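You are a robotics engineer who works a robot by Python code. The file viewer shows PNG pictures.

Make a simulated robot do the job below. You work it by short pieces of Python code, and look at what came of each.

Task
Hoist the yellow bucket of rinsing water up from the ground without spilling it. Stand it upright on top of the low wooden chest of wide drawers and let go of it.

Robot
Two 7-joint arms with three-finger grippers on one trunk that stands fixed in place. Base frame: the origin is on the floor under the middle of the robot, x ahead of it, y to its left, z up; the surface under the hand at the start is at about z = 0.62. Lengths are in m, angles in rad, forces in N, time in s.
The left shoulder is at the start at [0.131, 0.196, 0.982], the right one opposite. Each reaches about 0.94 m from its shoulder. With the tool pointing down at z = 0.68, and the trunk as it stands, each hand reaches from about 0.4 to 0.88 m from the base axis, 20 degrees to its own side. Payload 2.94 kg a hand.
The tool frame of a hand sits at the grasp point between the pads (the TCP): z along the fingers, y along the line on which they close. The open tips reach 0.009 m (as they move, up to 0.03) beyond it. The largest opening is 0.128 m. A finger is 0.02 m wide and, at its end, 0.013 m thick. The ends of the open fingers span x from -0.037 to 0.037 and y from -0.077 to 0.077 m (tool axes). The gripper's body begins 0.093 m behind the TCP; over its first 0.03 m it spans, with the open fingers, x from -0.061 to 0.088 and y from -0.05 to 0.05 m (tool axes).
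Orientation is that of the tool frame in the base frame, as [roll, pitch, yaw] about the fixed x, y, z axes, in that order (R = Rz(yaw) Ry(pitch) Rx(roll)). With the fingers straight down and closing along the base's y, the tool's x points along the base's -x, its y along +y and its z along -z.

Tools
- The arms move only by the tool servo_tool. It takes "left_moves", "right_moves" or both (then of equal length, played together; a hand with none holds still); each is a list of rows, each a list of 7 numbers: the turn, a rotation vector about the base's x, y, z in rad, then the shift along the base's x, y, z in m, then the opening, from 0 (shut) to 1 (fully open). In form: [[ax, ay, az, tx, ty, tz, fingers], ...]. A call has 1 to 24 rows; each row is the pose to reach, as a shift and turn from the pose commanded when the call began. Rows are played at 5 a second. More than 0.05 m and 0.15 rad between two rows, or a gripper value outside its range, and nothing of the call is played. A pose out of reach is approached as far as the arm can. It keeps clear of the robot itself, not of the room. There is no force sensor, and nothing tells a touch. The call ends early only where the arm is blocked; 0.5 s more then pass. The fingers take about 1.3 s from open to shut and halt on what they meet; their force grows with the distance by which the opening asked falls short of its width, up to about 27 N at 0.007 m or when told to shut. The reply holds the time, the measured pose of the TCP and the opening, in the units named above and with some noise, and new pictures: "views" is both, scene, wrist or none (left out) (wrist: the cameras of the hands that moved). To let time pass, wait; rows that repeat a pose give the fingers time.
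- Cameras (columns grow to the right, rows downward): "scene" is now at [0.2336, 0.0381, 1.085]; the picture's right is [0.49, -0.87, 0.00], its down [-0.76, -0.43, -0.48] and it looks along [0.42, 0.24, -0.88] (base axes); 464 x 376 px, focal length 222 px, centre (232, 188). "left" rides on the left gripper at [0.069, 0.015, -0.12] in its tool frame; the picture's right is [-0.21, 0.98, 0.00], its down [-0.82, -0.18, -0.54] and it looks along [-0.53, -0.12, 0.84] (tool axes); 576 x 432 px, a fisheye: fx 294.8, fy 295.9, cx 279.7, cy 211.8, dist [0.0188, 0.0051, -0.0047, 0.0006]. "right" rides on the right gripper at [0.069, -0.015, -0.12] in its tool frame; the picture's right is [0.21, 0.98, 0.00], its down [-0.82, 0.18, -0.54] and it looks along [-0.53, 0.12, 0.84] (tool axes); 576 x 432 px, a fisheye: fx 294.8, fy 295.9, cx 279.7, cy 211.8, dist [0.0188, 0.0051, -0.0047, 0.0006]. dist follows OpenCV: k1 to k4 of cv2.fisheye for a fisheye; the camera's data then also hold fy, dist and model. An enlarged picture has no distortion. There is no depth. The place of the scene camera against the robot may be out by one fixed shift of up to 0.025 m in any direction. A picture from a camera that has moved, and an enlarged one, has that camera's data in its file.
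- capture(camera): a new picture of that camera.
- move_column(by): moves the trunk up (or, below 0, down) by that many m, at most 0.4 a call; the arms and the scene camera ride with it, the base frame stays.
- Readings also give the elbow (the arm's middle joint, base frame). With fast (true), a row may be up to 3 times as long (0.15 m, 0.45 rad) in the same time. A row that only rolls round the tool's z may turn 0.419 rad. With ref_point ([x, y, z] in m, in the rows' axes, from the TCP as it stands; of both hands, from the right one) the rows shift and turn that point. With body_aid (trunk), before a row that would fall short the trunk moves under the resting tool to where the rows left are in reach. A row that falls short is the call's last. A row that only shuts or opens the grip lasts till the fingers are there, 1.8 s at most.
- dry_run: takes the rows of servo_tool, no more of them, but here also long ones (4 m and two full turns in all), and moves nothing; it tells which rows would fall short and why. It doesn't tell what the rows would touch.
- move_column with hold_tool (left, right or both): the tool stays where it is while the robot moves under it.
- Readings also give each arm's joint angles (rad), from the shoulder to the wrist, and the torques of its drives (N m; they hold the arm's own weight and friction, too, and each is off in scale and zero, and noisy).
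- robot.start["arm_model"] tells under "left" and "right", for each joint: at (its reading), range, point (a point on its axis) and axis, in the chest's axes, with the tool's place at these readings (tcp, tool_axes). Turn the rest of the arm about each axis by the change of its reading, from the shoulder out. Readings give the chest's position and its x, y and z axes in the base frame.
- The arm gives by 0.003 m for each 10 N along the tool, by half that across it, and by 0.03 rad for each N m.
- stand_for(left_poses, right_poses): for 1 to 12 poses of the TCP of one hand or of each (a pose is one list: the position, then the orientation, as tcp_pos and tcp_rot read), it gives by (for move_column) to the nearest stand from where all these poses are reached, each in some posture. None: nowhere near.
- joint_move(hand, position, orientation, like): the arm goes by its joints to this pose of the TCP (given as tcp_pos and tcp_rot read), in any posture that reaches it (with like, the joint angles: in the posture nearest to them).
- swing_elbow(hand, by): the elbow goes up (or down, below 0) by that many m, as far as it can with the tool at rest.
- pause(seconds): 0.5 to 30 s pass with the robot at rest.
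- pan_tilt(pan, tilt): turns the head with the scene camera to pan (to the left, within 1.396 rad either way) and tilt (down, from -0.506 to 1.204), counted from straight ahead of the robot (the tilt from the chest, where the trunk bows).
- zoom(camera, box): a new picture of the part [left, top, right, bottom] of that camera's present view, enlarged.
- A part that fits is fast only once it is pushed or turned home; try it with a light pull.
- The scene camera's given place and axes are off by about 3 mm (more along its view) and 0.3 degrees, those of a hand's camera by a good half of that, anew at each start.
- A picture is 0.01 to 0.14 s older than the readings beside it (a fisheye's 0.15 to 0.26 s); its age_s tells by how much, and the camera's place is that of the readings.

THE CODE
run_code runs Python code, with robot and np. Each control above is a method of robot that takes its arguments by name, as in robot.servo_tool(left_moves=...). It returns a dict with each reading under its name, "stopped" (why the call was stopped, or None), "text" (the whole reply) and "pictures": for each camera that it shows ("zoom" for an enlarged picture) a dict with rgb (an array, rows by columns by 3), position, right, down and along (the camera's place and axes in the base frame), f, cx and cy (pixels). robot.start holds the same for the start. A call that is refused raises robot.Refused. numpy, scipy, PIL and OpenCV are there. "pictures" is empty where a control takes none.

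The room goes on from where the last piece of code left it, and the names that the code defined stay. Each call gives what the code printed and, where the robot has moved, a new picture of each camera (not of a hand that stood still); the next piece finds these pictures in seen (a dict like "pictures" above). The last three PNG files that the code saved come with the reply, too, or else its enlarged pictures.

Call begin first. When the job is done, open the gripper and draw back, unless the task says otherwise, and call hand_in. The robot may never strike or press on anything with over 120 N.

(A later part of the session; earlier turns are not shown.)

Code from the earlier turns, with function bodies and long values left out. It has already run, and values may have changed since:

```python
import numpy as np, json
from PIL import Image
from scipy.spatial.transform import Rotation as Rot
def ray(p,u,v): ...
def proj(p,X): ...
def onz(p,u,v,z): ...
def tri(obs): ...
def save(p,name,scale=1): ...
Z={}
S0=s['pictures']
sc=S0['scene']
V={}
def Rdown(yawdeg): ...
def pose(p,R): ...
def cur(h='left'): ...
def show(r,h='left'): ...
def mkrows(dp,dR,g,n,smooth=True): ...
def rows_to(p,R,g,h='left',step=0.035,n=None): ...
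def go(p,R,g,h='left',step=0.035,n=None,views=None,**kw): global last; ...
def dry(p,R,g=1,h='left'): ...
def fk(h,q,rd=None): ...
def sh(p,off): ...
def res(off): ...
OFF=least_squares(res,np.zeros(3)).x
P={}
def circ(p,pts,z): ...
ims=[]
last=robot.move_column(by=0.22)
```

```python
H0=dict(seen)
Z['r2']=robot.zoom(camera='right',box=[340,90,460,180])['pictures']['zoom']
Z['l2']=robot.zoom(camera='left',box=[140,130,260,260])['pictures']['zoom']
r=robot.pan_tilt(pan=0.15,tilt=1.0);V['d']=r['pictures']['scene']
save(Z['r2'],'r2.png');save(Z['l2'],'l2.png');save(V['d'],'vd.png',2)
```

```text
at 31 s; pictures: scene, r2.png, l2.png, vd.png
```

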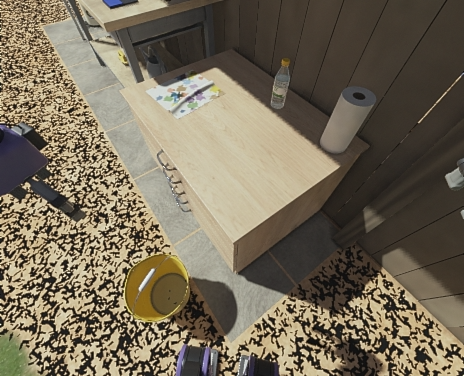

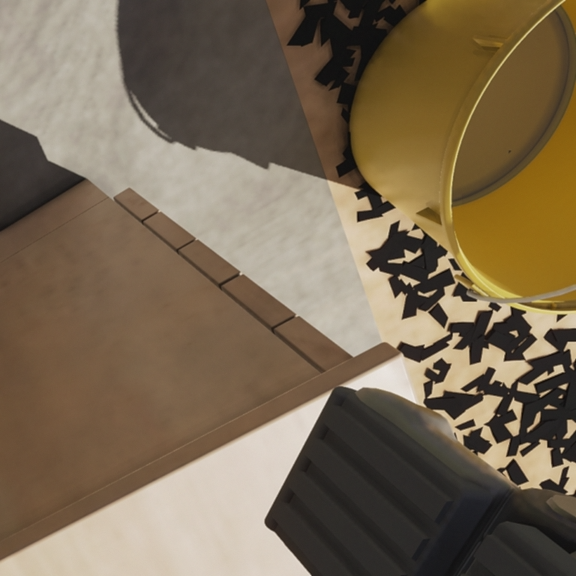

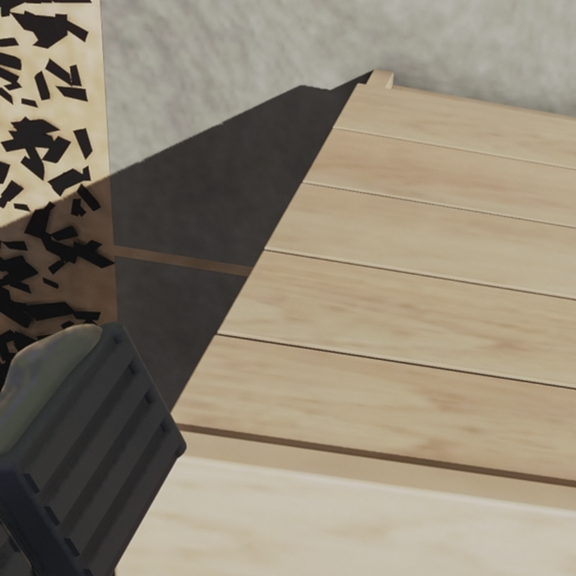

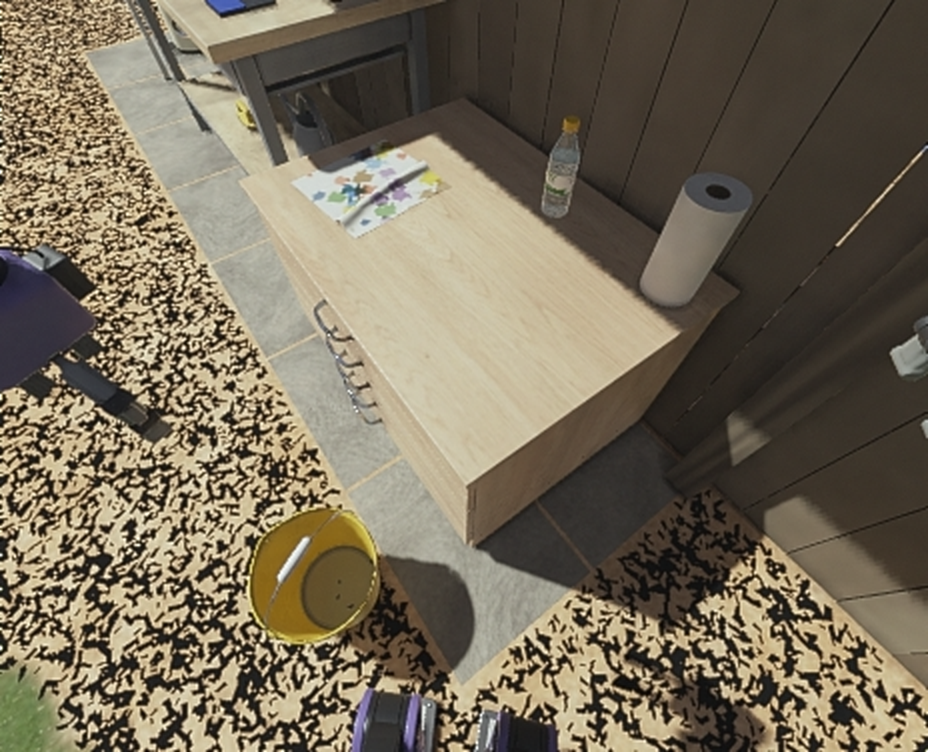

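```python
print(tri([(Z['r2'],402,354),(S0['right'],350,23),(S0['left'],58,109),(sh(V['d'],OFF),467/2,484/2),(sh(sc,OFF),680/2.5,562/2.5),(sh(V['c'],OFF),682/2,645/2)]))
for n,(u,v) in dict(corner=(467,484),farleft=(242,184),back=(739,291),farback=(465,98),cloth=(357,236),cloth2=(450,186),roll=(668,290),bottle=(555,210)).items():
    print(n,onz(sh(V['d'],OFF),u/2,v/2,0.62))
last=robot.move_column(by=-0.22);show(last);show(last,'right')
dry([0.310,0.355,0.50],Rdown(-19))
dry([0.310,0.355,0.375],Rdown(-19))
```

```text
(array([0.4336, 0.0312, 0.6233]), [0.002257493071889836, 0.0013652177779774172, 0.0016011649917020063, 0.004378838820126481, 0.0018501946350527616, 0.0019525503722485366])
corner [0.4394 0.0312 0.62  ]
farleft [1.1462 0.7296 0.62  ]
back [ 0.9495 -0.4844  0.62  ]
farback [1.6727 0.2211 0.62  ]
cloth [0.9961 0.3769 0.62  ]
cloth2 [1.2196 0.1919 0.62  ]
roll [ 0.9295 -0.3337  0.62  ]
bottle [ 1.163  -0.0818  0.62  ]
stopped: None t 34.7
  left tcp_pos [0.3594, 0.3807, 0.7214]
  left tcp_rot [-3.141, -0.003, 2.759]
  left width 0.1278
  left joint angles [-0.082, 1.326, 0.757, 2.41, 1.445, -1.674, 0.262]
  left joint torques [0.18, 10.09, 7.65, 1.87, -0.17, -0.01, -0.07]
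  left elbow [0.0729, 0.5583, 0.9276]
  chest [0.0961, 0.0011, 1.0001] [0.7697, 0.0, -0.6384] travel [-0.2, 0.347]
stopped: None t 34.7
  right tcp_pos [0.3807, -0.3301, 0.8598]
  right tcp_rot [-3.141, -0.002, 3.141]
  right width 0.128
  right joint angles [1.314, 2.491, -0.668, 2.44, 2.161, -1.129, 0.532]
  right joint torques [3.19, 13.13, 6.45, -6.77, 0.1, 0.16, -0.08]
  right elbow [0.0985, -0.4662, 1.2269]
  chest [0.0961, 0.0011, 1.0001] [0.7697, 0.0, -0.6384] travel [-0.2, 0.347]
every row is in reach
every row is in reach
at 35 s; pictures: scene, right, left
```

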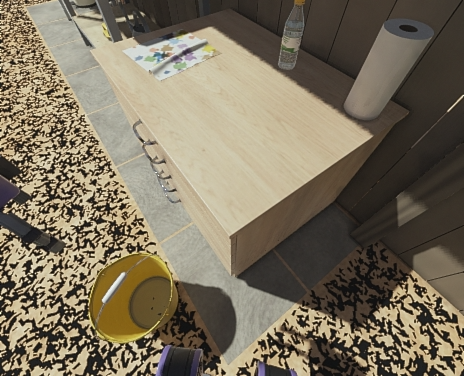

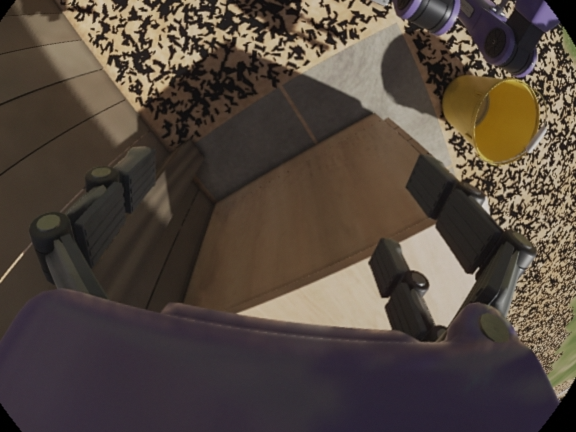

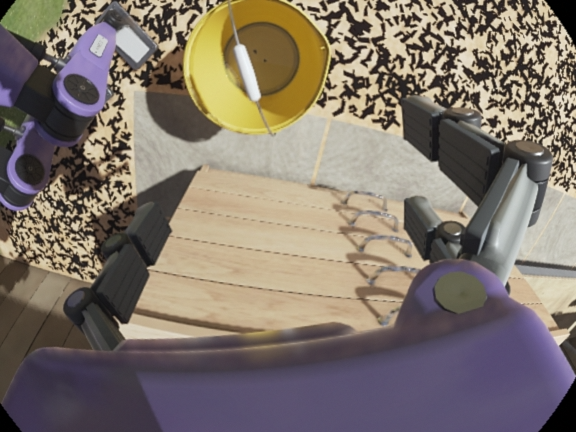

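```python
robot.pan_tilt(pan=1.1,tilt=1.05)
go([0.310,0.355,0.48],Rdown(-19),0.7)
last=robot.pause(seconds=0.5)
c=robot.capture(camera='left')['pictures']['left']
uv=proj(c,np.array([P['gA'],P['gB']]));print(uv)
Z['l3']=robot.zoom(camera='left',box=[170,40,370,240])['pictures']['zoom']
print(proj(Z['l3'],np.array([P['gA'],P['gB']])))
save(Z['l3'],'l3.png')
```

```text
stopped: None t 39.9
  left tcp_pos [0.3087, 0.3527, 0.4763]
  left tcp_rot [3.139, 0.0, 2.805]
  left width 0.0901
  left joint angles [0.045, 1.093, -0.042, 2.218, 0.78, -1.29, 0.288]
  left joint torques [-1.15, 10.4, 5.54, 6.39, -0.12, -0.07, -0.01]
  left elbow [0.0347, 0.5191, 0.8284]
  chest [0.0968, -0.0001, 0.9993] [0.7694, 0.0, -0.6387] travel [-0.2, 0.347]
[[292.9985 190.1646]
 [266.6621  78.9676]]
[[351.0855 446.8594]
 [284.0199 152.0457]]
at 40 s; pictures: scene, left, l3.png
```

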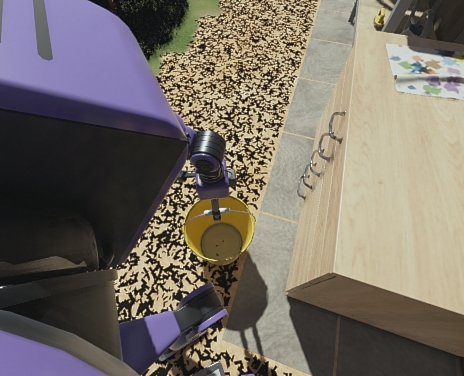

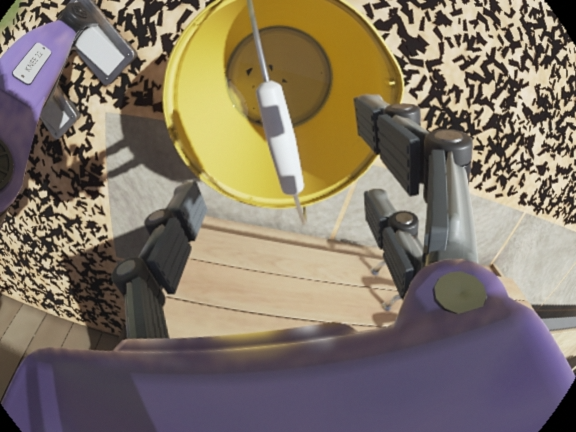

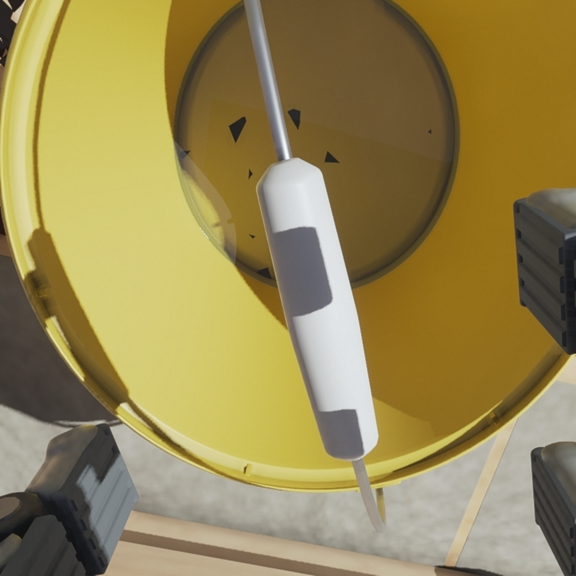

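```python
gA=tri([(Z['l3'],356,456),(Z['r0'],340,303),(Z['l1'],492/1.6,693/1.6),(sh(Z['s1'],OFF),546/2,236/2)]);gB=tri([(Z['l3'],285,161),(Z['r0'],464,156),(Z['l1'],390/1.6,367/1.6),(sh(Z['s1'],OFF),320/2,267/2)])
print(gA,gB);G=(gA[0]+gB[0])/2;print(G)
go([G[0],G[1],G[2]-0.011],Rdown(-19),0.7,step=0.02)
last=robot.pause(seconds=0.5);show(last)
z=robot.zoom(camera='scene',box=[175,175,265,265])['pictures']['zoom']
```

```text
(array([0.3526, 0.3405, 0.3923]), [0.002488377628713782, 0.0019249834913467679, 0.0015707112374233286, 0.001861742064590086]) (array([0.2677, 0.3693, 0.3922]), [0.0023060106193100393, 0.0006445144881485841, 0.0013418989616885953, 0.002754856475225127])
[0.3102 0.3549 0.3922]
stopped: None t 42.3
  left tcp_pos [0.3104, 0.3568, 0.3831]
  left tcp_rot [3.138, -0.001, 2.813]
  left width 0.0901
  left joint angles [0.164, 0.963, -0.211, 1.962, 0.663, -1.161, 0.206]
  left joint torques [-1.4, 10.62, 5.1, 6.83, -0.16, 0.01, 0.01]
  left elbow [0.0425, 0.4894, 0.777]
  chest [0.0968, -0.0001, 0.9993] [0.7695, 0.0, -0.6387] travel [-0.2, 0.347]
stopped: None t 42.8
  left tcp_pos [0.3102, 0.3566, 0.3833]
  left tcp_rot [-3.137, -0.002, 2.813]
  left width 0.0901
  left joint angles [0.164, 0.965, -0.209, 1.958, 0.675, -1.157, 0.201]
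  left joint torques [-0.44, 10.64, 4.97, 6.41, -0.23, 0.01, -0.02]
  left elbow [0.0451, 0.4906, 0.7746]
  chest [0.0968, -0.0001, 0.9993] [0.7695, 0.0, -0.6387] travel [-0.2, 0.347]
at 43 s; pictures: scene, left, 063_zoom.png
```

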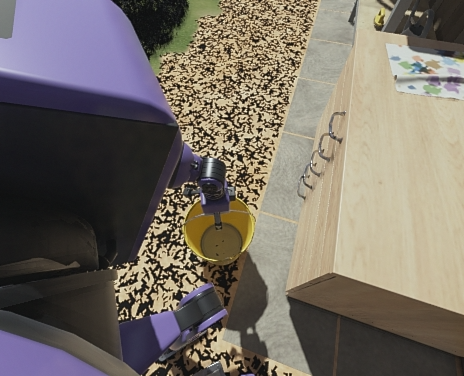

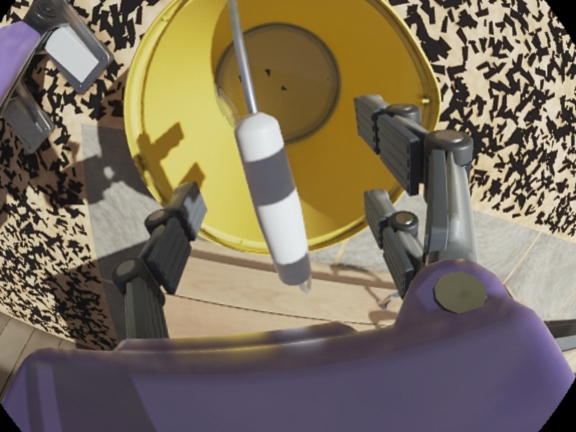

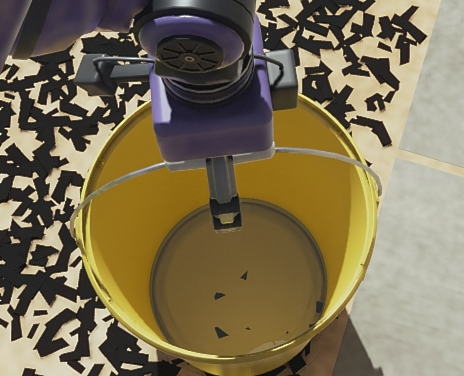

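```python
c=seen['left'];print(proj(c,np.array([gA[0],gB[0]])))
p0,R0=cur();print('grip in tool',R0.inv().apply(G-p0), R0.inv().apply(onz(c,257,116,0.392)-p0),R0.inv().apply(onz(c,296,280,0.392)-p0))
last=robot.servo_tool(left_moves=[[0,0,0,-0.0007,-0.002,-0.003,0.7],[0,0,0,-0.0007,-0.002,-0.003,0.45],[0,0,0,-0.0007,-0.002,-0.003,0.28]]);show(last)
T0=np.mean([robot.pause(seconds=0.5)['left_joint torques'] for i in range(3)],0);print(T0)
last=robot.servo_tool(left_moves=[[0,0,0,0,0,0,0.18],[0,0,0,0,0,0,0.1],[0,0,0,0,0,0,0],[0,0,0,0,0,0,0]]);show(last)
last=robot.pause(seconds=0.5);show(last)
```

```text
[[297.967  280.068 ]
 [253.8889 110.7481]]
grip in tool [-0.0005 -0.0016 -0.0089] [ 0.042  -0.0011 -0.0086] [-0.0453 -0.0026 -0.0088]
stopped: None t 44.5
  left tcp_pos [0.31, 0.3543, 0.3806]
  left tcp_rot [-3.136, 0.0, 2.813]
  left width 0.0359
  left joint angles [0.166, 0.96, -0.215, 1.957, 0.672, -1.155, 0.201]
  left joint torques [-0.88, 10.5, 4.86, 6.48, -0.05, -0.03, -0.04]
  left elbow [0.0439, 0.4919, 0.7759]
  chest [0.0968, -0.0001, 0.9993] [0.7695, 0.0, -0.6387] travel [-0.2, 0.347]
[-0.9667 10.5867  4.97    6.5133 -0.0433 -0.0233 -0.0433]
stopped: None t 47.6
  left tcp_pos [0.31, 0.3542, 0.3805]
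  left tcp_rot [-3.137, 0.0, 2.813]
  left width 0.0183
  left joint angles [0.164, 0.958, -0.215, 1.958, 0.665, -1.155, 0.204]
  left joint torques [-1.16, 10.1, 4.69, 6.84, -0.15, 0.02, -0.02]
  left elbow [0.0452, 0.4896, 0.7744]
  chest [0.0968, -0.0001, 0.9993] [0.7695, 0.0, -0.6387] travel [-0.2, 0.347]
stopped: None t 48.1
  left tcp_pos [0.31, 0.3542, 0.3805]
  left tcp_rot [3.14, -0.001, 2.816]
  left width 0.0183
  left joint angles [0.164, 0.958, -0.216, 1.958, 0.66, -1.157, 0.206]
  left joint torques [-0.85, 9.6, 4.18, 7.21, 0.21, -0.02, 0.01]
  left elbow [0.0403, 0.4897, 0.7764]
  chest [0.0968, -0.0001, 0.9993] [0.7695, 0.0, -0.6387] travel [-0.2, 0.347]
at 48 s; pictures: scene, left
```

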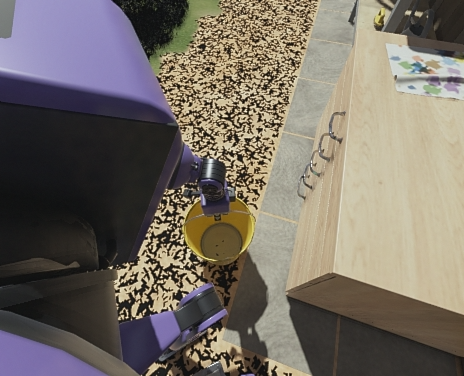

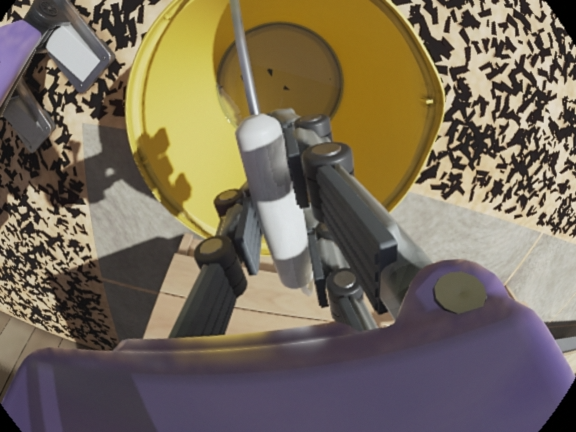

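```python
Cg=seen['left']
last=robot.servo_tool(left_moves=mkrows([0,0,0.04],Rot.identity(),0,10));show(last)
Ts=[]
for i in range(3):
    last=robot.pause(seconds=0.6);Ts.append(last['left_joint torques'])
show(last)
T1=np.mean(Ts,0)
pts,ax,_=fk('left',last['left_joint angles'])
Jz=np.array([np.cross(ax[i],pts[-1]-pts[i])[2] for i in range(7)])
print(T1-T0,Jz,'F',Jz@(T1-T0)/(Jz@Jz))
z=robot.zoom(camera='scene',box=[175,175,265,275])['pictures']['zoom']
```

```text
stopped: None t 50.5
  left tcp_pos [0.3102, 0.3545, 0.4214]
  left tcp_rot [-3.135, 0.007, 2.814]
  left width 0.0183
  left joint angles [0.113, 1.018, -0.148, 2.073, 0.712, -1.206, 0.241]
  left joint torques [-0.36, 11.42, 7.14, 8.35, -0.1, -0.24, -0.04]
  left elbow [0.0411, 0.5036, 0.8017]
  chest [0.097, 0.0002, 0.9993] [0.7694, -0.0002, -0.6388] travel [-0.2, 0.347]
stopped: None t 52.4
  left tcp_pos [0.3104, 0.3547, 0.4202]
  left tcp_rot [-3.137, -0.004, 2.813]
  left width 0.0183
  left joint angles [0.12, 1.019, -0.152, 2.072, 0.714, -1.218, 0.243]
  left joint torques [-0.14, 11.12, 6.97, 8.66, -0.03, -0.14, -0.07]
  left elbow [0.0444, 0.5011, 0.7973]
  chest [0.0973, 0.0003, 0.9993] [0.7691, -0.0002, -0.6391] travel [-0.2, 0.347]
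[1.3233 1.16   1.9767 1.9267 0.02   0.11   0.0167] [ 0.146   0.1373  0.2074  0.2281  0.0009 -0.0005  0.    ] F 8.888902775741343
at 52 s; pictures: scene, left, 076_zoom.png
```

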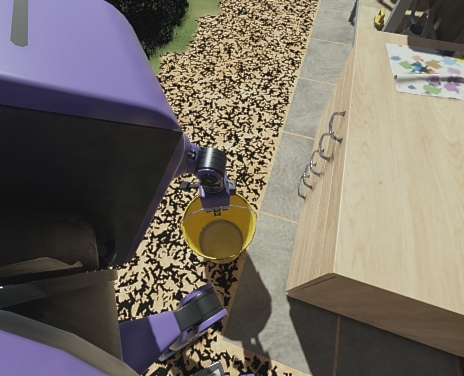

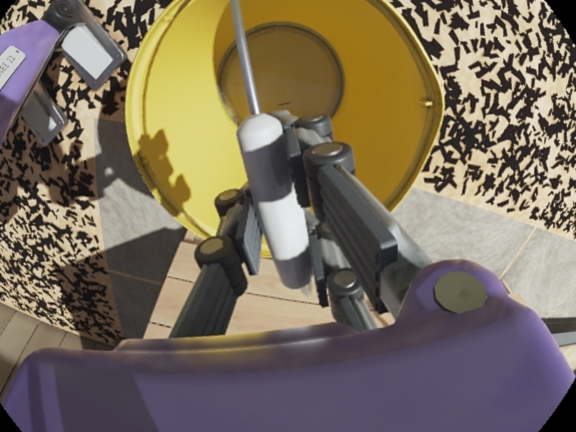

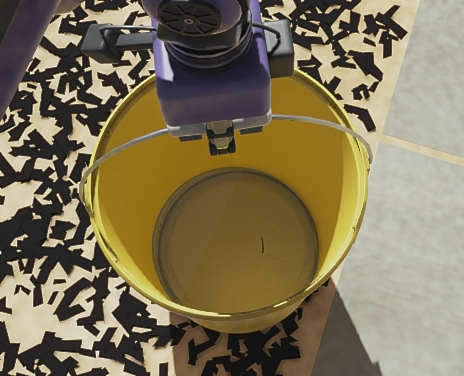

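```python
dry([0.39,0.43,0.85],Rdown(-19),0)
go([0.36,0.41,0.64],Rdown(-19),0,n=24)
last=robot.pause(seconds=0.5)
```

```text
every row is in reach
stopped: None t 57.7
  left tcp_pos [0.3588, 0.4088, 0.6401]
  left tcp_rot [-3.141, 0.01, 2.812]
  left width 0.0183
  left joint angles [-0.143, 1.29, 0.56, 2.3, 1.26, -1.463, 0.201]
  left joint torques [0.93, 11.31, 10.09, 4.08, -0.09, -0.23, -0.09]
  left elbow [0.0547, 0.5516, 0.9207]
  chest [0.0972, 0.0003, 0.9993] [0.7692, -0.0003, -0.639] travel [-0.2, 0.347]
at 58 s; pictures: scene, left
```

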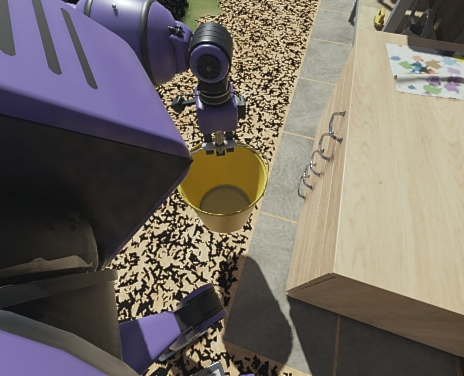

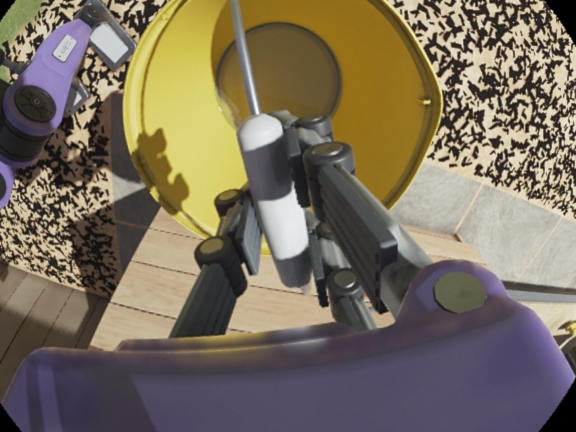

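```python
go([0.42,0.45,0.86],Rdown(-19),0,n=24)
last=robot.pause(seconds=0.6)
last=robot.move_column(by=0.23);show(last)
last=robot.pause(seconds=1.0)
r=robot.pan_tilt(pan=0.5,tilt=0.85)
```

```text
stopped: None t 63.5
  left tcp_pos [0.4216, 0.452, 0.8609]
  left tcp_rot [3.141, -0.002, 2.806]
  left width 0.0188
  left joint angles [-0.162, 1.538, 1.15, 2.059, 1.726, -1.836, 0.113]
  left joint torques [5.62, 11.76, 11.65, -0.82, -0.16, -0.04, -0.04]
  left elbow [0.1166, 0.5652, 1.0042]
  chest [0.0962, 0.0001, 1.0019] [0.7713, -0.0003, -0.6365] travel [-0.2, 0.347]
stopped: None t 67.6
  left tcp_pos [0.4219, 0.4517, 1.09]
  left tcp_rot [3.137, -0.013, 2.807]
  left width 0.0188
  left joint angles [0.11, 1.63, 0.658, 1.937, 1.717, -1.848, 0.106]
  left joint torques [10.44, 17.81, 12.06, -1.01, 0.08, 0.18, -0.07]
  left elbow [0.1153, 0.5594, 1.2332]
  chest [0.0497, 0.0013, 1.2208] [0.8948, -0.0003, -0.4466] travel [-0.43, 0.117]
at 70 s; pictures: scene, right, left
```

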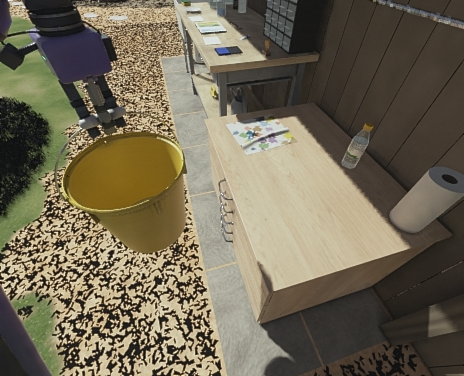

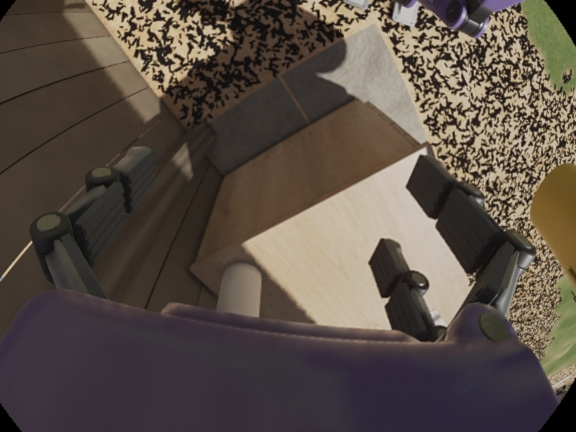

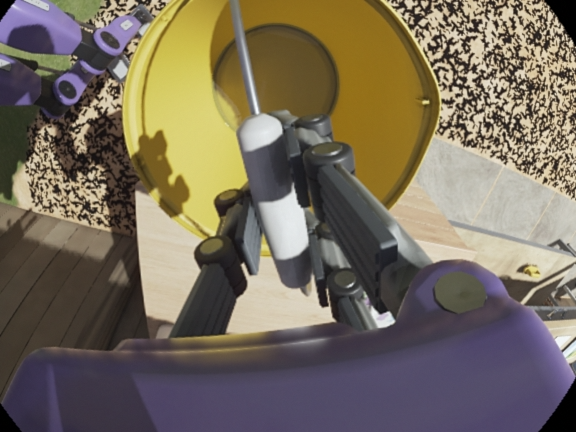

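```python
dry([0.72,0.05,1.09],Rdown(-19),0)
go([0.60,0.28,1.09],Rdown(-19),0,n=22)
last=robot.pause(seconds=0.5)
c=robot.capture(camera='scene')['pictures']['scene'];save(c,'mid.png',2)
```

```text
left hand would fall short: row 13, 14, 15, 16, 17, 18, 19, 20, 21, 22, 23 (row 13: the arm would meet the robot's body; short by 0.033 m and 0.0 rad; another posture of the arm reaches the last pose; with body_aid the robot looks for a place from which the rows are in reach)
stopped: None t 75.4
  left tcp_pos [0.5999, 0.2813, 1.0912]
  left tcp_rot [-3.14, 0.014, 2.809]
  left width 0.0188
  left joint angles [-0.368, 2.559, 0.653, 1.508, 2.306, -1.21, 0.079]
  left joint torques [21.87, 3.69, 9.05, -7.29, 0.05, 0.13, -0.08]
  left elbow [0.2927, 0.3895, 1.4237]
  chest [0.0509, 0.0005, 1.2199] [0.8942, -0.0003, -0.4476] travel [-0.43, 0.117]
at 76 s; pictures: scene, left, mid.png
```

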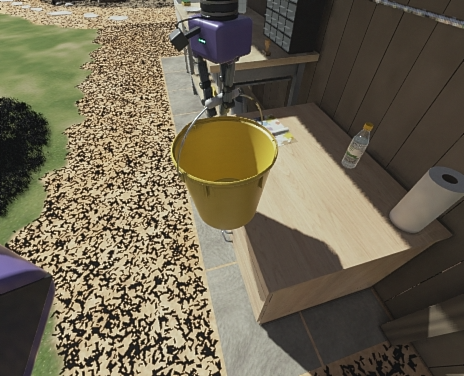

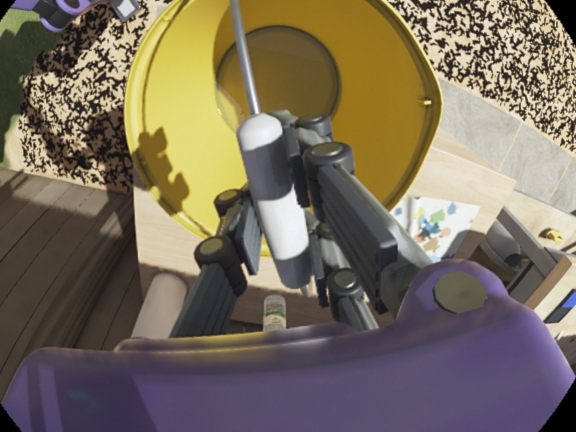

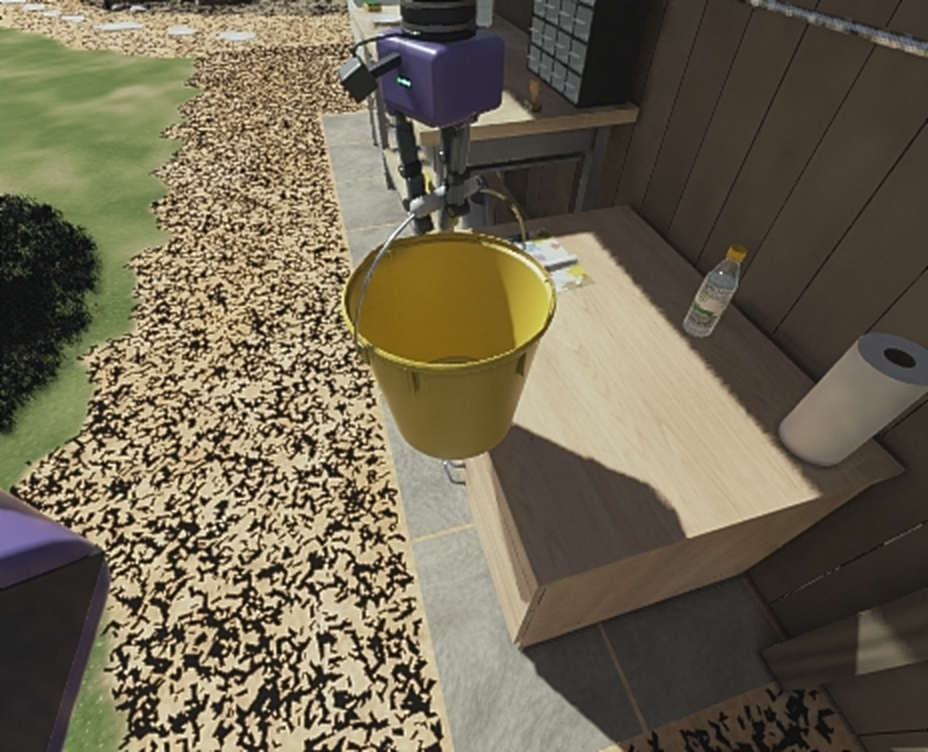

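```python
for p in ([0.72,0.05,1.09],[0.72,0.05,1.06],[0.74,0.09,1.07],[0.70,0.05,1.06]):
    print(p);dry(p,Rdown(-19),0)
```

```text
[0.72, 0.05, 1.09]
left hand would fall short: row 2, 3, 4, 5, 6, 7, 8, 9, 10, 11, 12 (row 2: the arm would meet the robot's body; short by 0.016 m and 0.0 rad; another posture of the arm reaches the last pose; with body_aid the robot looks for a place from which the rows are in reach)
[0.72, 0.05, 1.06]
left hand would fall short: row 2, 3, 4, 5, 6, 7, 8, 9, 10, 11, 12 (row 2: the arm would meet the robot's body; short by 0.016 m and 0.0 rad; another posture of the arm reaches the last pose; with body_aid the robot looks for a place from which the rows are in reach)
[0.74, 0.09, 1.07]
left hand would fall short: row 1, 2, 3, 4, 5, 6, 7, 8, 9, 10, 11 (row 1: the arm would meet the robot's body; short by 0.003 m and 0.0 rad; another posture of the arm reaches the last pose; with body_aid the robot looks for a place from which the rows are in reach)
[0.7, 0.05, 1.06]
left hand would fall short: row 2, 3, 4, 5, 6, 7, 8, 9, 10, 11, 12 (row 2: the arm would meet the robot's body; short by 0.015 m and 0.0 rad; another posture of the arm reaches the last pose; with body_aid the robot looks for a place from which the rows are in reach)
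at 76 s; pictures: scene
```

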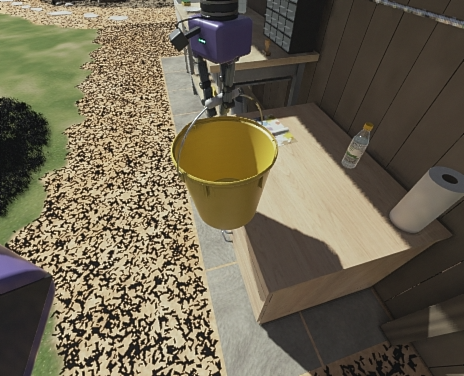

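```python
def jac(h,q):
    pts,ax,T=fk(h,q)
    return np.array([np.r_[np.cross(ax[i],pts[-1]-pts[i]),ax[i]] for i in range(7)]).T,pts
q=np.array(last['left_joint angles'])
for sign in (1,-1):
    qq=q.copy();prev=None
    print('dir',sign)
    for i in range(301):
        J,pts=jac('left',qq);n=np.linalg.svd(J)[2][-1]
        if prev is None: n*=sign*np.sign(n[0])
        elif n@prev<0:n=-n
        prev=n
        if i%30==0: print(np.round(qq,2),pts[3])
        qq=qq+0.01*n
```

```text
dir 1
[-0.37  2.56  0.65  1.5   2.31 -1.22  0.07] [0.2939 0.3892 1.4245]
[-0.28  2.65  0.46  1.5   2.46 -1.14 -0.02] [0.2933 0.3626 1.4467]
[-0.22  2.76  0.29  1.51  2.64 -1.08 -0.13] [0.2942 0.331  1.4654]
[-0.19  2.87  0.14  1.51  2.82 -1.03 -0.26] [0.2967 0.2962 1.4786]
[-0.18  2.98  0.01  1.51  3.02 -1.   -0.4 ] [0.3008 0.2599 1.4858]
[-0.18  3.09 -0.12  1.51  3.22 -1.   -0.54] [0.3063 0.2232 1.4867]
[-0.21  3.21 -0.24  1.51  3.42 -1.02 -0.69] [0.3131 0.1867 1.4813]
[-0.24  3.32 -0.37  1.5   3.61 -1.06 -0.82] [0.3213 0.1509 1.4692]
[-0.3   3.43 -0.51  1.5   3.8  -1.13 -0.95] [0.3306 0.1172 1.4503]
[-0.37  3.53 -0.65  1.5   3.98 -1.23 -1.05] [0.3408 0.0869 1.4245]
[-0.46  3.63 -0.81  1.49  4.15 -1.33 -1.14] [0.3513 0.0622 1.3928]
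dir -1
[-0.37  2.56  0.65  1.5   2.31 -1.22  0.07] [0.2939 0.3892 1.4245]
[-0.49  2.49  0.86  1.49  2.18 -1.3   0.14] [0.2954 0.4101 1.401 ]
[-0.63  2.44  1.08  1.49  2.07 -1.38  0.19] [0.2976 0.4255 1.3777]
[-0.78  2.42  1.3   1.48  1.97 -1.46  0.23] [0.3002 0.4366 1.3551]
[-0.94  2.4   1.52  1.48  1.88 -1.53  0.26] [0.3033 0.4445 1.3328]
[-1.1   2.41  1.74  1.48  1.79 -1.61  0.28] [0.3067 0.4496 1.31  ]
[-1.26  2.43  1.97  1.48  1.7  -1.69  0.29] [0.3107 0.452  1.2859]
[-1.41  2.47  2.19  1.49  1.6  -1.78  0.3 ] [0.3155 0.4514 1.2594]
[-1.54  2.53  2.41  1.49  1.5  -1.88  0.3 ] [0.3215 0.4464 1.2299]
[-1.65  2.62  2.61  1.5   1.37 -1.99  0.28] [0.3287 0.4355 1.1977]
[-1.72  2.72  2.8   1.5   1.23 -2.11  0.24] [0.3373 0.4175 1.1649]
at 76 s; pictures: none, as the robot has not moved
```

```python
for p in ([0.42,0.45,1.09],[0.40,0.45,1.07],[0.36,0.44,1.07]):
    print(p);dry(p,Rdown(-19),0)
# out-and-back dry run
p0,_=cur()
def path_rows(pts,g=0,step=0.05):
    p0,_=cur();rows=[];a=p0
    for b in pts:
        b=np.array(b);n=int(np.ceil(np.linalg.norm(b-a)/step))
        for i in range(1,n+1): rows.append([0,0,0]+list(map(float,a+(b-a)*i/n-p0))+[g])
        a=b
    return rows
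for via in ([0.42,0.45,1.09],[0.36,0.40,1.07],[0.40,0.55,1.07]):
    rows=path_rows([via,[0.72,0.05,1.07]],step=0.06)
    print(via,len(rows),robot.dry_run(left_moves=rows)['text'])
```

```text
[0.42, 0.45, 1.09]
every row is in reach
[0.4, 0.45, 1.07]
every row is in reach
[0.36, 0.44, 1.07]
every row is in reach
[0.42, 0.45, 1.09] 14 left hand would fall short: row 10, 11, 12, 13, 14 (row 10: the arm would meet the robot's body; short by 0.019 m and 0.0 rad; another posture of the arm reaches the last pose; with body_aid the robot looks for a place from which the rows are in reach)
[0.36, 0.4, 1.07] 14 left hand would fall short: row 10, 11, 12, 13, 14 (row 10: the arm would meet the robot's body; short by 0.007 m and 0.0 rad; another posture of the arm reaches the last pose; with body_aid the robot looks for a place from which the rows are in reach)
[0.4, 0.55, 1.07] 16 left hand would fall short: row 12, 13, 14, 15, 16 (row 12: the arm would meet the robot's body; short by 0.014 m and 0.0 rad; another posture of the arm reaches the last pose; with body_aid the robot looks for a place from which the rows are in reach)
at 76 s; pictures: scene
```

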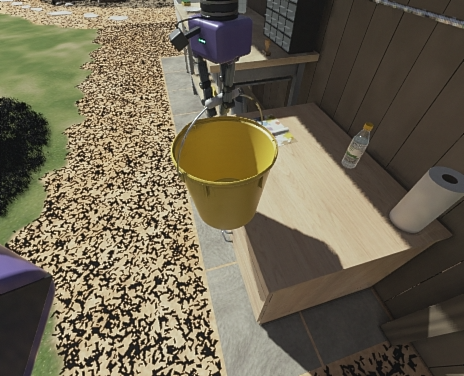

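```python
go([0.42,0.45,1.09],Rdown(-19),0,n=22)
last=robot.pause(seconds=0.5)
def selfm(q,N=240,ev=20):
  for sign in (1,-1):
    qq=np.array(q,float);prev=None
    print('dir',sign)
    for i in range(N+1):
        J,pts=jac('left',qq);n=np.linalg.svd(J)[2][-1]
        if prev is None: n*=sign*np.sign(n[0])
        elif n@prev<0:n=-n
        prev=n
        if i%ev==0: print(np.round(qq,2),pts[3])
        qq=qq+0.01*n
selfm(last['left_joint angles'])
```

```text
stopped: None t 81.0
  left tcp_pos [0.422, 0.4499, 1.0892]
  left tcp_rot [-3.138, -0.001, 2.817]
  left width 0.0188
  left joint angles [-0.112, 1.689, 0.803, 1.932, 1.766, -1.744, 0.103]
  left joint torques [9.77, 15.05, 12.37, -1.49, -0.12, -0.04, -0.01]
  left elbow [0.107, 0.5614, 1.2631]
  chest [0.0502, 0.0004, 1.2226] [0.8958, -0.0002, -0.4444] travel [-0.43, 0.117]
dir 1
[-0.11  1.68  0.81  1.94  1.76 -1.74  0.11] [0.1079 0.5588 1.2625]
[ 0.04  1.64  0.7   1.95  1.73 -1.8   0.12] [0.1132 0.5604 1.2435]
[ 0.19  1.58  0.62  1.95  1.69 -1.88  0.13] [0.1211 0.5609 1.2195]
[ 0.32  1.51  0.56  1.96  1.64 -1.98  0.14] [0.1325 0.5588 1.1906]
[ 0.44  1.42  0.53  1.97  1.58 -2.09  0.15] [0.1477 0.553  1.1587]
[ 0.55  1.32  0.52  1.97  1.51 -2.21  0.14] [0.1663 0.5427 1.1268]
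[ 0.64  1.22  0.53  1.98  1.43 -2.33  0.13] [0.1873 0.5282 1.0972]
[ 0.72  1.12  0.55  1.98  1.34 -2.45  0.1 ] [0.2096 0.5102 1.0716]
[ 0.8   1.03  0.58  1.99  1.24 -2.56  0.05] [0.2316 0.4901 1.0511]
[ 0.86  0.96  0.61  1.99  1.12 -2.66 -0.03] [0.2518 0.4702 1.0361]
[ 0.91  0.89  0.63  1.99  0.98 -2.73 -0.13] [0.2689 0.452  1.026 ]
[ 0.96  0.84  0.66  1.99  0.84 -2.78 -0.24] [0.2829 0.4365 1.0196]
[ 0.99  0.8   0.68  2.    0.7  -2.82 -0.36] [0.2943 0.4234 1.0155]
dir -1
[-0.11  1.68  0.81  1.94  1.76 -1.74  0.11] [0.1079 0.5588 1.2625]
[-0.26  1.71  0.92  1.93  1.78 -1.7   0.1 ] [0.1045 0.5567 1.2777]
[-0.42  1.74  1.04  1.93  1.8  -1.66  0.09] [0.1022 0.5546 1.29  ]
[-0.57  1.75  1.16  1.92  1.81 -1.63  0.08] [0.1005 0.5524 1.3004]
[-0.72  1.76  1.29  1.92  1.82 -1.6   0.07] [0.0992 0.5504 1.3096]
[-0.87  1.76  1.42  1.92  1.83 -1.57  0.06] [0.0982 0.5483 1.318 ]
[-1.02  1.77  1.55  1.92  1.84 -1.55  0.06] [0.0975 0.5462 1.3261]
[-1.17  1.77  1.67  1.92  1.85 -1.52  0.05] [0.097  0.5441 1.3341]
[-1.32  1.76  1.8   1.92  1.85 -1.5   0.04] [0.0966 0.5417 1.3423]
[-1.48  1.75  1.93  1.92  1.86 -1.47  0.04] [0.0964 0.5391 1.351 ]
[-1.63  1.74  2.06  1.93  1.88 -1.44  0.03] [0.0964 0.536  1.3607]
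[-1.78  1.72  2.18  1.93  1.89 -1.41  0.02] [0.0968 0.5322 1.3718]
[-1.93  1.7   2.29  1.94  1.92 -1.36  0.  ] [0.0977 0.5271 1.385 ]
at 82 s; pictures: scene, left
```

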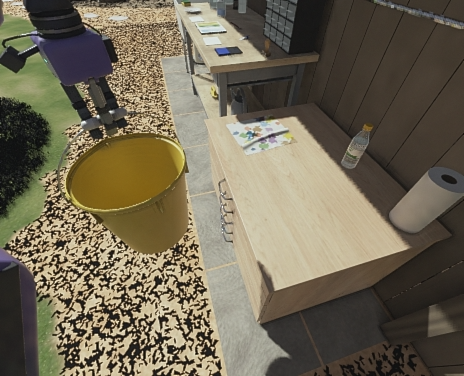

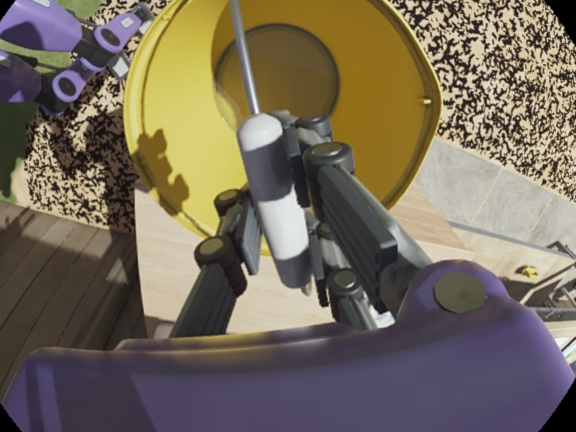

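```python
r=robot.pan_tilt(pan=-0.7,tilt=-0.4);save(r['pictures']['scene'],'up.png',1.5)
r=robot.pan_tilt(pan=0.3,tilt=0.85)
last=robot.swing_elbow(hand='left',by=-0.06);show(last)
last=robot.pause(seconds=0.5)
for p in ([0.72,0.05,1.09],[0.72,0.05,1.06],[0.60,0.28,1.07]):
    print(p);dry(p,Rdown(-19),0)
```

```text
stopped: None t 87.1
  left tcp_pos [0.4217, 0.4497, 1.0895]
  left tcp_rot [3.141, 0.009, 2.817]
  left width 0.0188
  left joint angles [0.248, 1.548, 0.606, 1.958, 1.67, -1.929, 0.136]
  left joint torques [10.64, 19.68, 11.7, -0.39, 0.03, -0.05, -0.01]
  left elbow [0.1253, 0.5599, 1.2012]
  chest [0.0507, -0.0004, 1.2186] [0.8941, 0.0, -0.448] travel [-0.43, 0.117]
[0.72, 0.05, 1.09]
every row is in reach
[0.72, 0.05, 1.06]
every row is in reach
[0.6, 0.28, 1.07]
every row is in reach
at 88 s; pictures: scene, up.png
```

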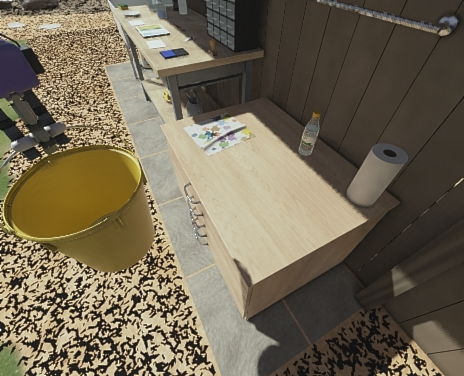

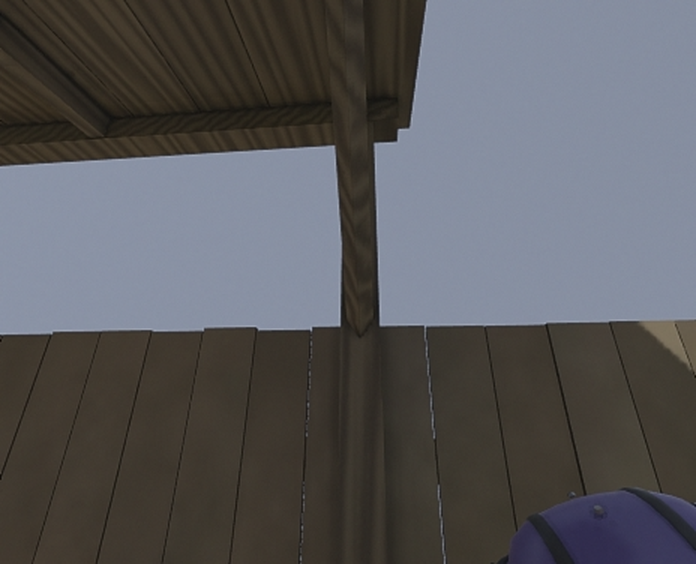

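```python
go([0.59,0.28,1.075],Rdown(-19),0,n=24)
last=robot.pause(seconds=0.5)
dry([0.72,0.05,1.06],Rdown(-19),0)
```

```text
stopped: None t 93.8
  left tcp_pos [0.5881, 0.2794, 1.0752]
  left tcp_rot [3.141, 0.001, 2.809]
  left width 0.0188
  left joint angles [-0.494, 2.48, 0.831, 1.559, 2.162, -1.248, 0.173]
  left joint torques [22.11, 1.68, 9.76, -6.6, 0.06, -0.21, -0.02]
  left elbow [0.2887, 0.4119, 1.4004]
  chest [0.0511, 0.0003, 1.2221] [0.8955, 0.0, -0.4451] travel [-0.43, 0.117]
left hand would fall short: row 5, 6, 7, 8, 9, 10, 11, 12 (row 5: joint 2 at its end (1 is at the shoulder); short by 0.026 m and 0.0 rad; another posture of the arm reaches the last pose; with body_aid the robot looks for a place from which the rows are in reach)
at 95 s; pictures: scene, left
```

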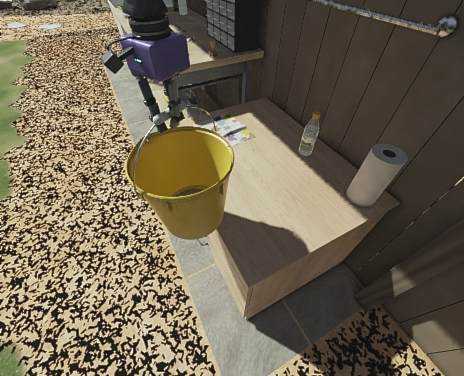

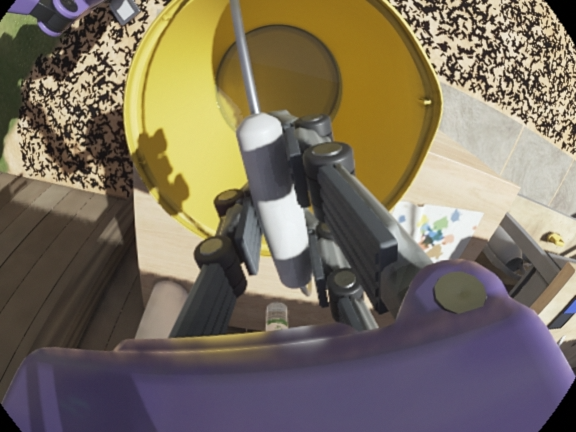

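```python
dry([0.42,0.45,1.07],Rdown(-19),0)
go([0.42,0.45,1.07],Rdown(-19),0,n=22)
last=robot.pause(seconds=0.5)
last=robot.move_column(by=0.08,hold_tool='left');show(last)
last=robot.pause(seconds=0.5)
selfm(last['left_joint angles'],N=120)
for p in ([0.72,0.05,1.06],[0.70,0.04,1.06],[0.59,0.28,1.07]):
    print(p);dry(p,Rdown(-19),0)
```

```text
every row is in reach
stopped: None t 100.0
  left tcp_pos [0.4234, 0.4507, 1.0669]
  left tcp_rot [3.139, -0.011, 2.807]
  left width 0.0188
  left joint angles [-0.239, 1.71, 0.845, 1.939, 1.758, -1.665, 0.084]
  left joint torques [9.73, 12.99, 12.44, -1.36, -0.15, -0.07, -0.1]
  left elbow [0.1055, 0.5553, 1.2713]
  chest [0.0509, 0.0012, 1.2206] [0.895, -0.0001, -0.446] travel [-0.43, 0.117]
stopped: None t 102.6
  left tcp_pos [0.4227, 0.4509, 1.0678]
  left tcp_rot [3.138, -0.013, 2.806]
  left width 0.0188
  left joint angles [-0.545, 2.039, 0.494, 1.845, 1.887, -1.141, 0.007]
  left joint torques [13.51, 9.09, 10.86, -3.01, 0.08, -0.06, -0.01]
  left elbow [0.1256, 0.5265, 1.4428]
  chest [0.0152, 0.0004, 1.309] [0.965, -0.0002, -0.2622] travel [-0.51, 0.037]
dir 1
[-0.54  2.03  0.5   1.85  1.88 -1.14  0.01] [0.1234 0.5243 1.4398]
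[-0.42  2.06  0.35  1.86  1.92 -1.11 -0.01] [0.1267 0.5194 1.4497]
[-0.32  2.12  0.21  1.86  1.97 -1.05 -0.03] [0.1326 0.5102 1.4654]
[-0.27  2.2   0.09  1.86  2.05 -0.97 -0.07] [0.1422 0.495  1.4867]
[-0.26  2.29 -0.    1.87  2.16 -0.88 -0.14] [0.1546 0.4754 1.5083]
[-0.26  2.38 -0.07  1.86  2.28 -0.8  -0.22] [0.1681 0.4542 1.5267]
[-0.28  2.47 -0.13  1.86  2.41 -0.74 -0.31] [0.1816 0.4328 1.541 ]
dir -1
[-0.54  2.03  0.5   1.85  1.88 -1.14  0.01] [0.1234 0.5243 1.4398]
[-0.67  2.01  0.64  1.84  1.86 -1.16  0.01] [0.1212 0.5273 1.4331]
[-0.81  2.    0.79  1.83  1.84 -1.18  0.02] [0.1197 0.5293 1.4284]
[-0.94  1.99  0.93  1.83  1.82 -1.2   0.02] [0.1186 0.5306 1.4247]
[-1.08  1.99  1.08  1.82  1.81 -1.21  0.02] [0.1177 0.5317 1.4216]
[-1.22  1.98  1.22  1.82  1.79 -1.22  0.03] [0.1169 0.5326 1.419 ]
[-1.36  1.98  1.36  1.82  1.78 -1.22  0.03] [0.1162 0.5334 1.4166]
[0.72, 0.05, 1.06]
left hand would fall short: row 12, 13, 14, 15, 16, 17, 18, 19, 20, 21, 22, 23 (row 12: joint 1, 2 at its end (1 is at the shoulder); short by 0.025 m and 0.0 rad; another posture of the arm reaches the last pose; with body_aid the robot looks for a place from which the rows are in reach)
[0.7, 0.04, 1.06]
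left hand would fall short: row 12, 13, 14, 15, 16, 17, 18, 19, 20, 21, 22, 23 (row 12: joint 1, 2 at its end (1 is at the shoulder); short by 0.02 m and 0.0 rad; another posture of the arm reaches the last pose; with body_aid the robot looks for a place from which the rows are in reach)
[0.59, 0.28, 1.07]
left hand would fall short: row 10, 11 (row 10: joint 1, 2 at its end (1 is at the shoulder); short by 0.004 m and 0.0 rad; another posture of the arm reaches the last pose; with body_aid the robot looks for a place from which the rows are in reach)
at 103 s; pictures: scene, right, left
```

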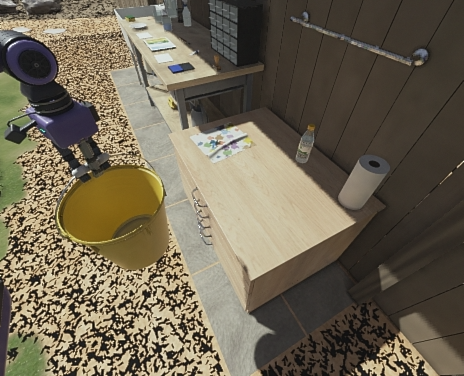

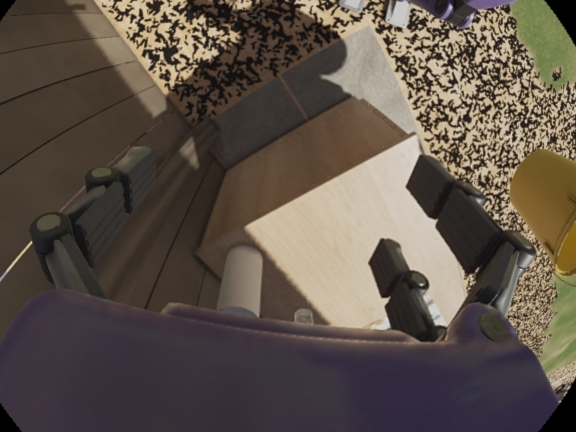

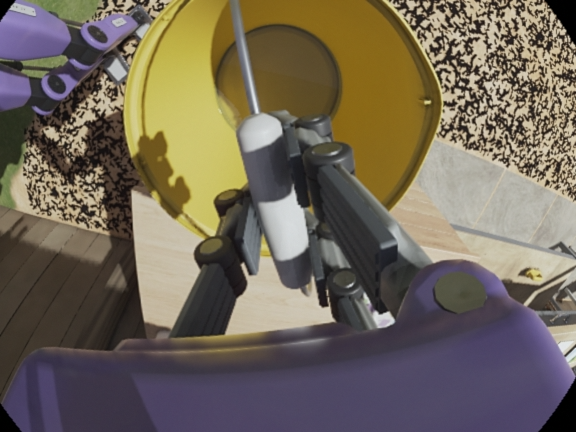

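```python
def track(q,p,R,n=40):
    q=np.array(q,float);pts,ax,T=fk('left',q);p0=pts[-1]
    for i in range(1,n+1):
        tgt=p0+(np.array(p)-p0)*i/n
        for k in range(3):
            J,pts=jac('left',q);T=fk('left',q)[2]
            e=np.r_[tgt-pts[-1],(R*Rot.from_matrix(T).inv()).as_rotvec()]
            q=q+np.linalg.pinv(J)@e
    return q
for p in ([0.36,0.46,1.07],[0.36,0.54,1.07]):
    q=track(last['left_joint angles'],p,Rdown(-19));print(p,q)
    selfm(q,N=180,ev=30)
    dry(p,Rdown(-19),0)
print(robot.stand_for(left_poses=[pose([0.72,0.05,1.06],Rdown(-19)),pose([0.72,0.05,0.99],Rdown(-19)),pose([0.72,0.05,1.10],Rdown(-19))])['text'])
```

```text
[0.36, 0.46, 1.07] [-0.5008  1.7031  0.6279  2.022   1.6704 -1.3883  0.062 ]
dir 1
[-0.5   1.7   0.63  2.02  1.67 -1.39  0.06] [0.0424 0.5582 1.3659]
[-0.29  1.61  0.5   2.03  1.61 -1.5   0.07] [0.0394 0.5628 1.3294]
[-0.1   1.47  0.43  2.04  1.53 -1.67  0.07] [0.0404 0.5628 1.2773]
[ 0.04  1.32  0.43  2.05  1.43 -1.85  0.06] [0.0487 0.5537 1.219 ]
[ 0.15  1.15  0.46  2.06  1.32 -2.04  0.02] [0.0648 0.5349 1.1633]
[ 0.26  1.    0.5   2.06  1.19 -2.22 -0.05] [0.0875 0.5081 1.1152]
[ 0.35  0.86  0.56  2.07  1.03 -2.37 -0.15] [0.1138 0.4767 1.0779]
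dir -1
[-0.5   1.7   0.63  2.02  1.67 -1.39  0.06] [0.0424 0.5582 1.3659]
[-0.73  1.76  0.8   2.01  1.7  -1.32  0.05] [0.046  0.5535 1.3886]
[-0.95  1.78  0.99  2.    1.72 -1.27  0.04] [0.0491 0.5496 1.4034]
[-1.18  1.8   1.18  2.    1.73 -1.23  0.04] [0.0519 0.5463 1.4144]
[-1.4   1.81  1.38  1.99  1.74 -1.2   0.03] [0.0544 0.5435 1.4234]
[-1.62  1.81  1.58  1.99  1.75 -1.18  0.03] [0.0569 0.5409 1.4316]
[-1.85  1.81  1.78  1.99  1.75 -1.15  0.02] [0.0597 0.5382 1.4398]
every row is in reach
[0.36, 0.54, 1.07] [-0.5269  1.646   0.6545  1.8213  1.6693 -1.4277 -0.1774]
dir 1
[-0.53  1.65  0.65  1.82  1.67 -1.43 -0.18] [0.0261 0.5604 1.3529]
[-0.32  1.55  0.56  1.83  1.58 -1.56 -0.17] [0.0235 0.5635 1.3119]
[-0.14  1.41  0.52  1.84  1.47 -1.72 -0.17] [0.0268 0.5611 1.2604]
[ 0.01  1.27  0.53  1.85  1.35 -1.9  -0.2 ] [0.0386 0.5508 1.2067]
[ 0.14  1.13  0.57  1.86  1.21 -2.07 -0.26] [0.0584 0.5328 1.1572]
[ 0.25  1.    0.62  1.86  1.05 -2.22 -0.34] [0.0842 0.5092 1.1162]
[ 0.36  0.88  0.68  1.87  0.87 -2.35 -0.46] [0.1127 0.483  1.0855]
dir -1
[-0.53  1.65  0.65  1.82  1.67 -1.43 -0.18] [0.0261 0.5604 1.3529]
[-0.75  1.71  0.8   1.81  1.73 -1.34 -0.19] [0.031  0.5557 1.3809]
[-0.98  1.75  0.98  1.8   1.77 -1.28 -0.2 ] [0.0357 0.5513 1.3997]
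[-1.21  1.77  1.16  1.79  1.79 -1.23 -0.21] [0.0398 0.5475 1.4135]
[-1.44  1.78  1.36  1.79  1.81 -1.19 -0.22] [0.0437 0.5441 1.4247]
[-1.66  1.78  1.55  1.79  1.83 -1.16 -0.23] [0.0476 0.5409 1.4346]
[-1.89  1.78  1.74  1.79  1.85 -1.13 -0.24] [0.0518 0.5376 1.4443]
every row is in reach
by: None
at 103 s; pictures: scene
```

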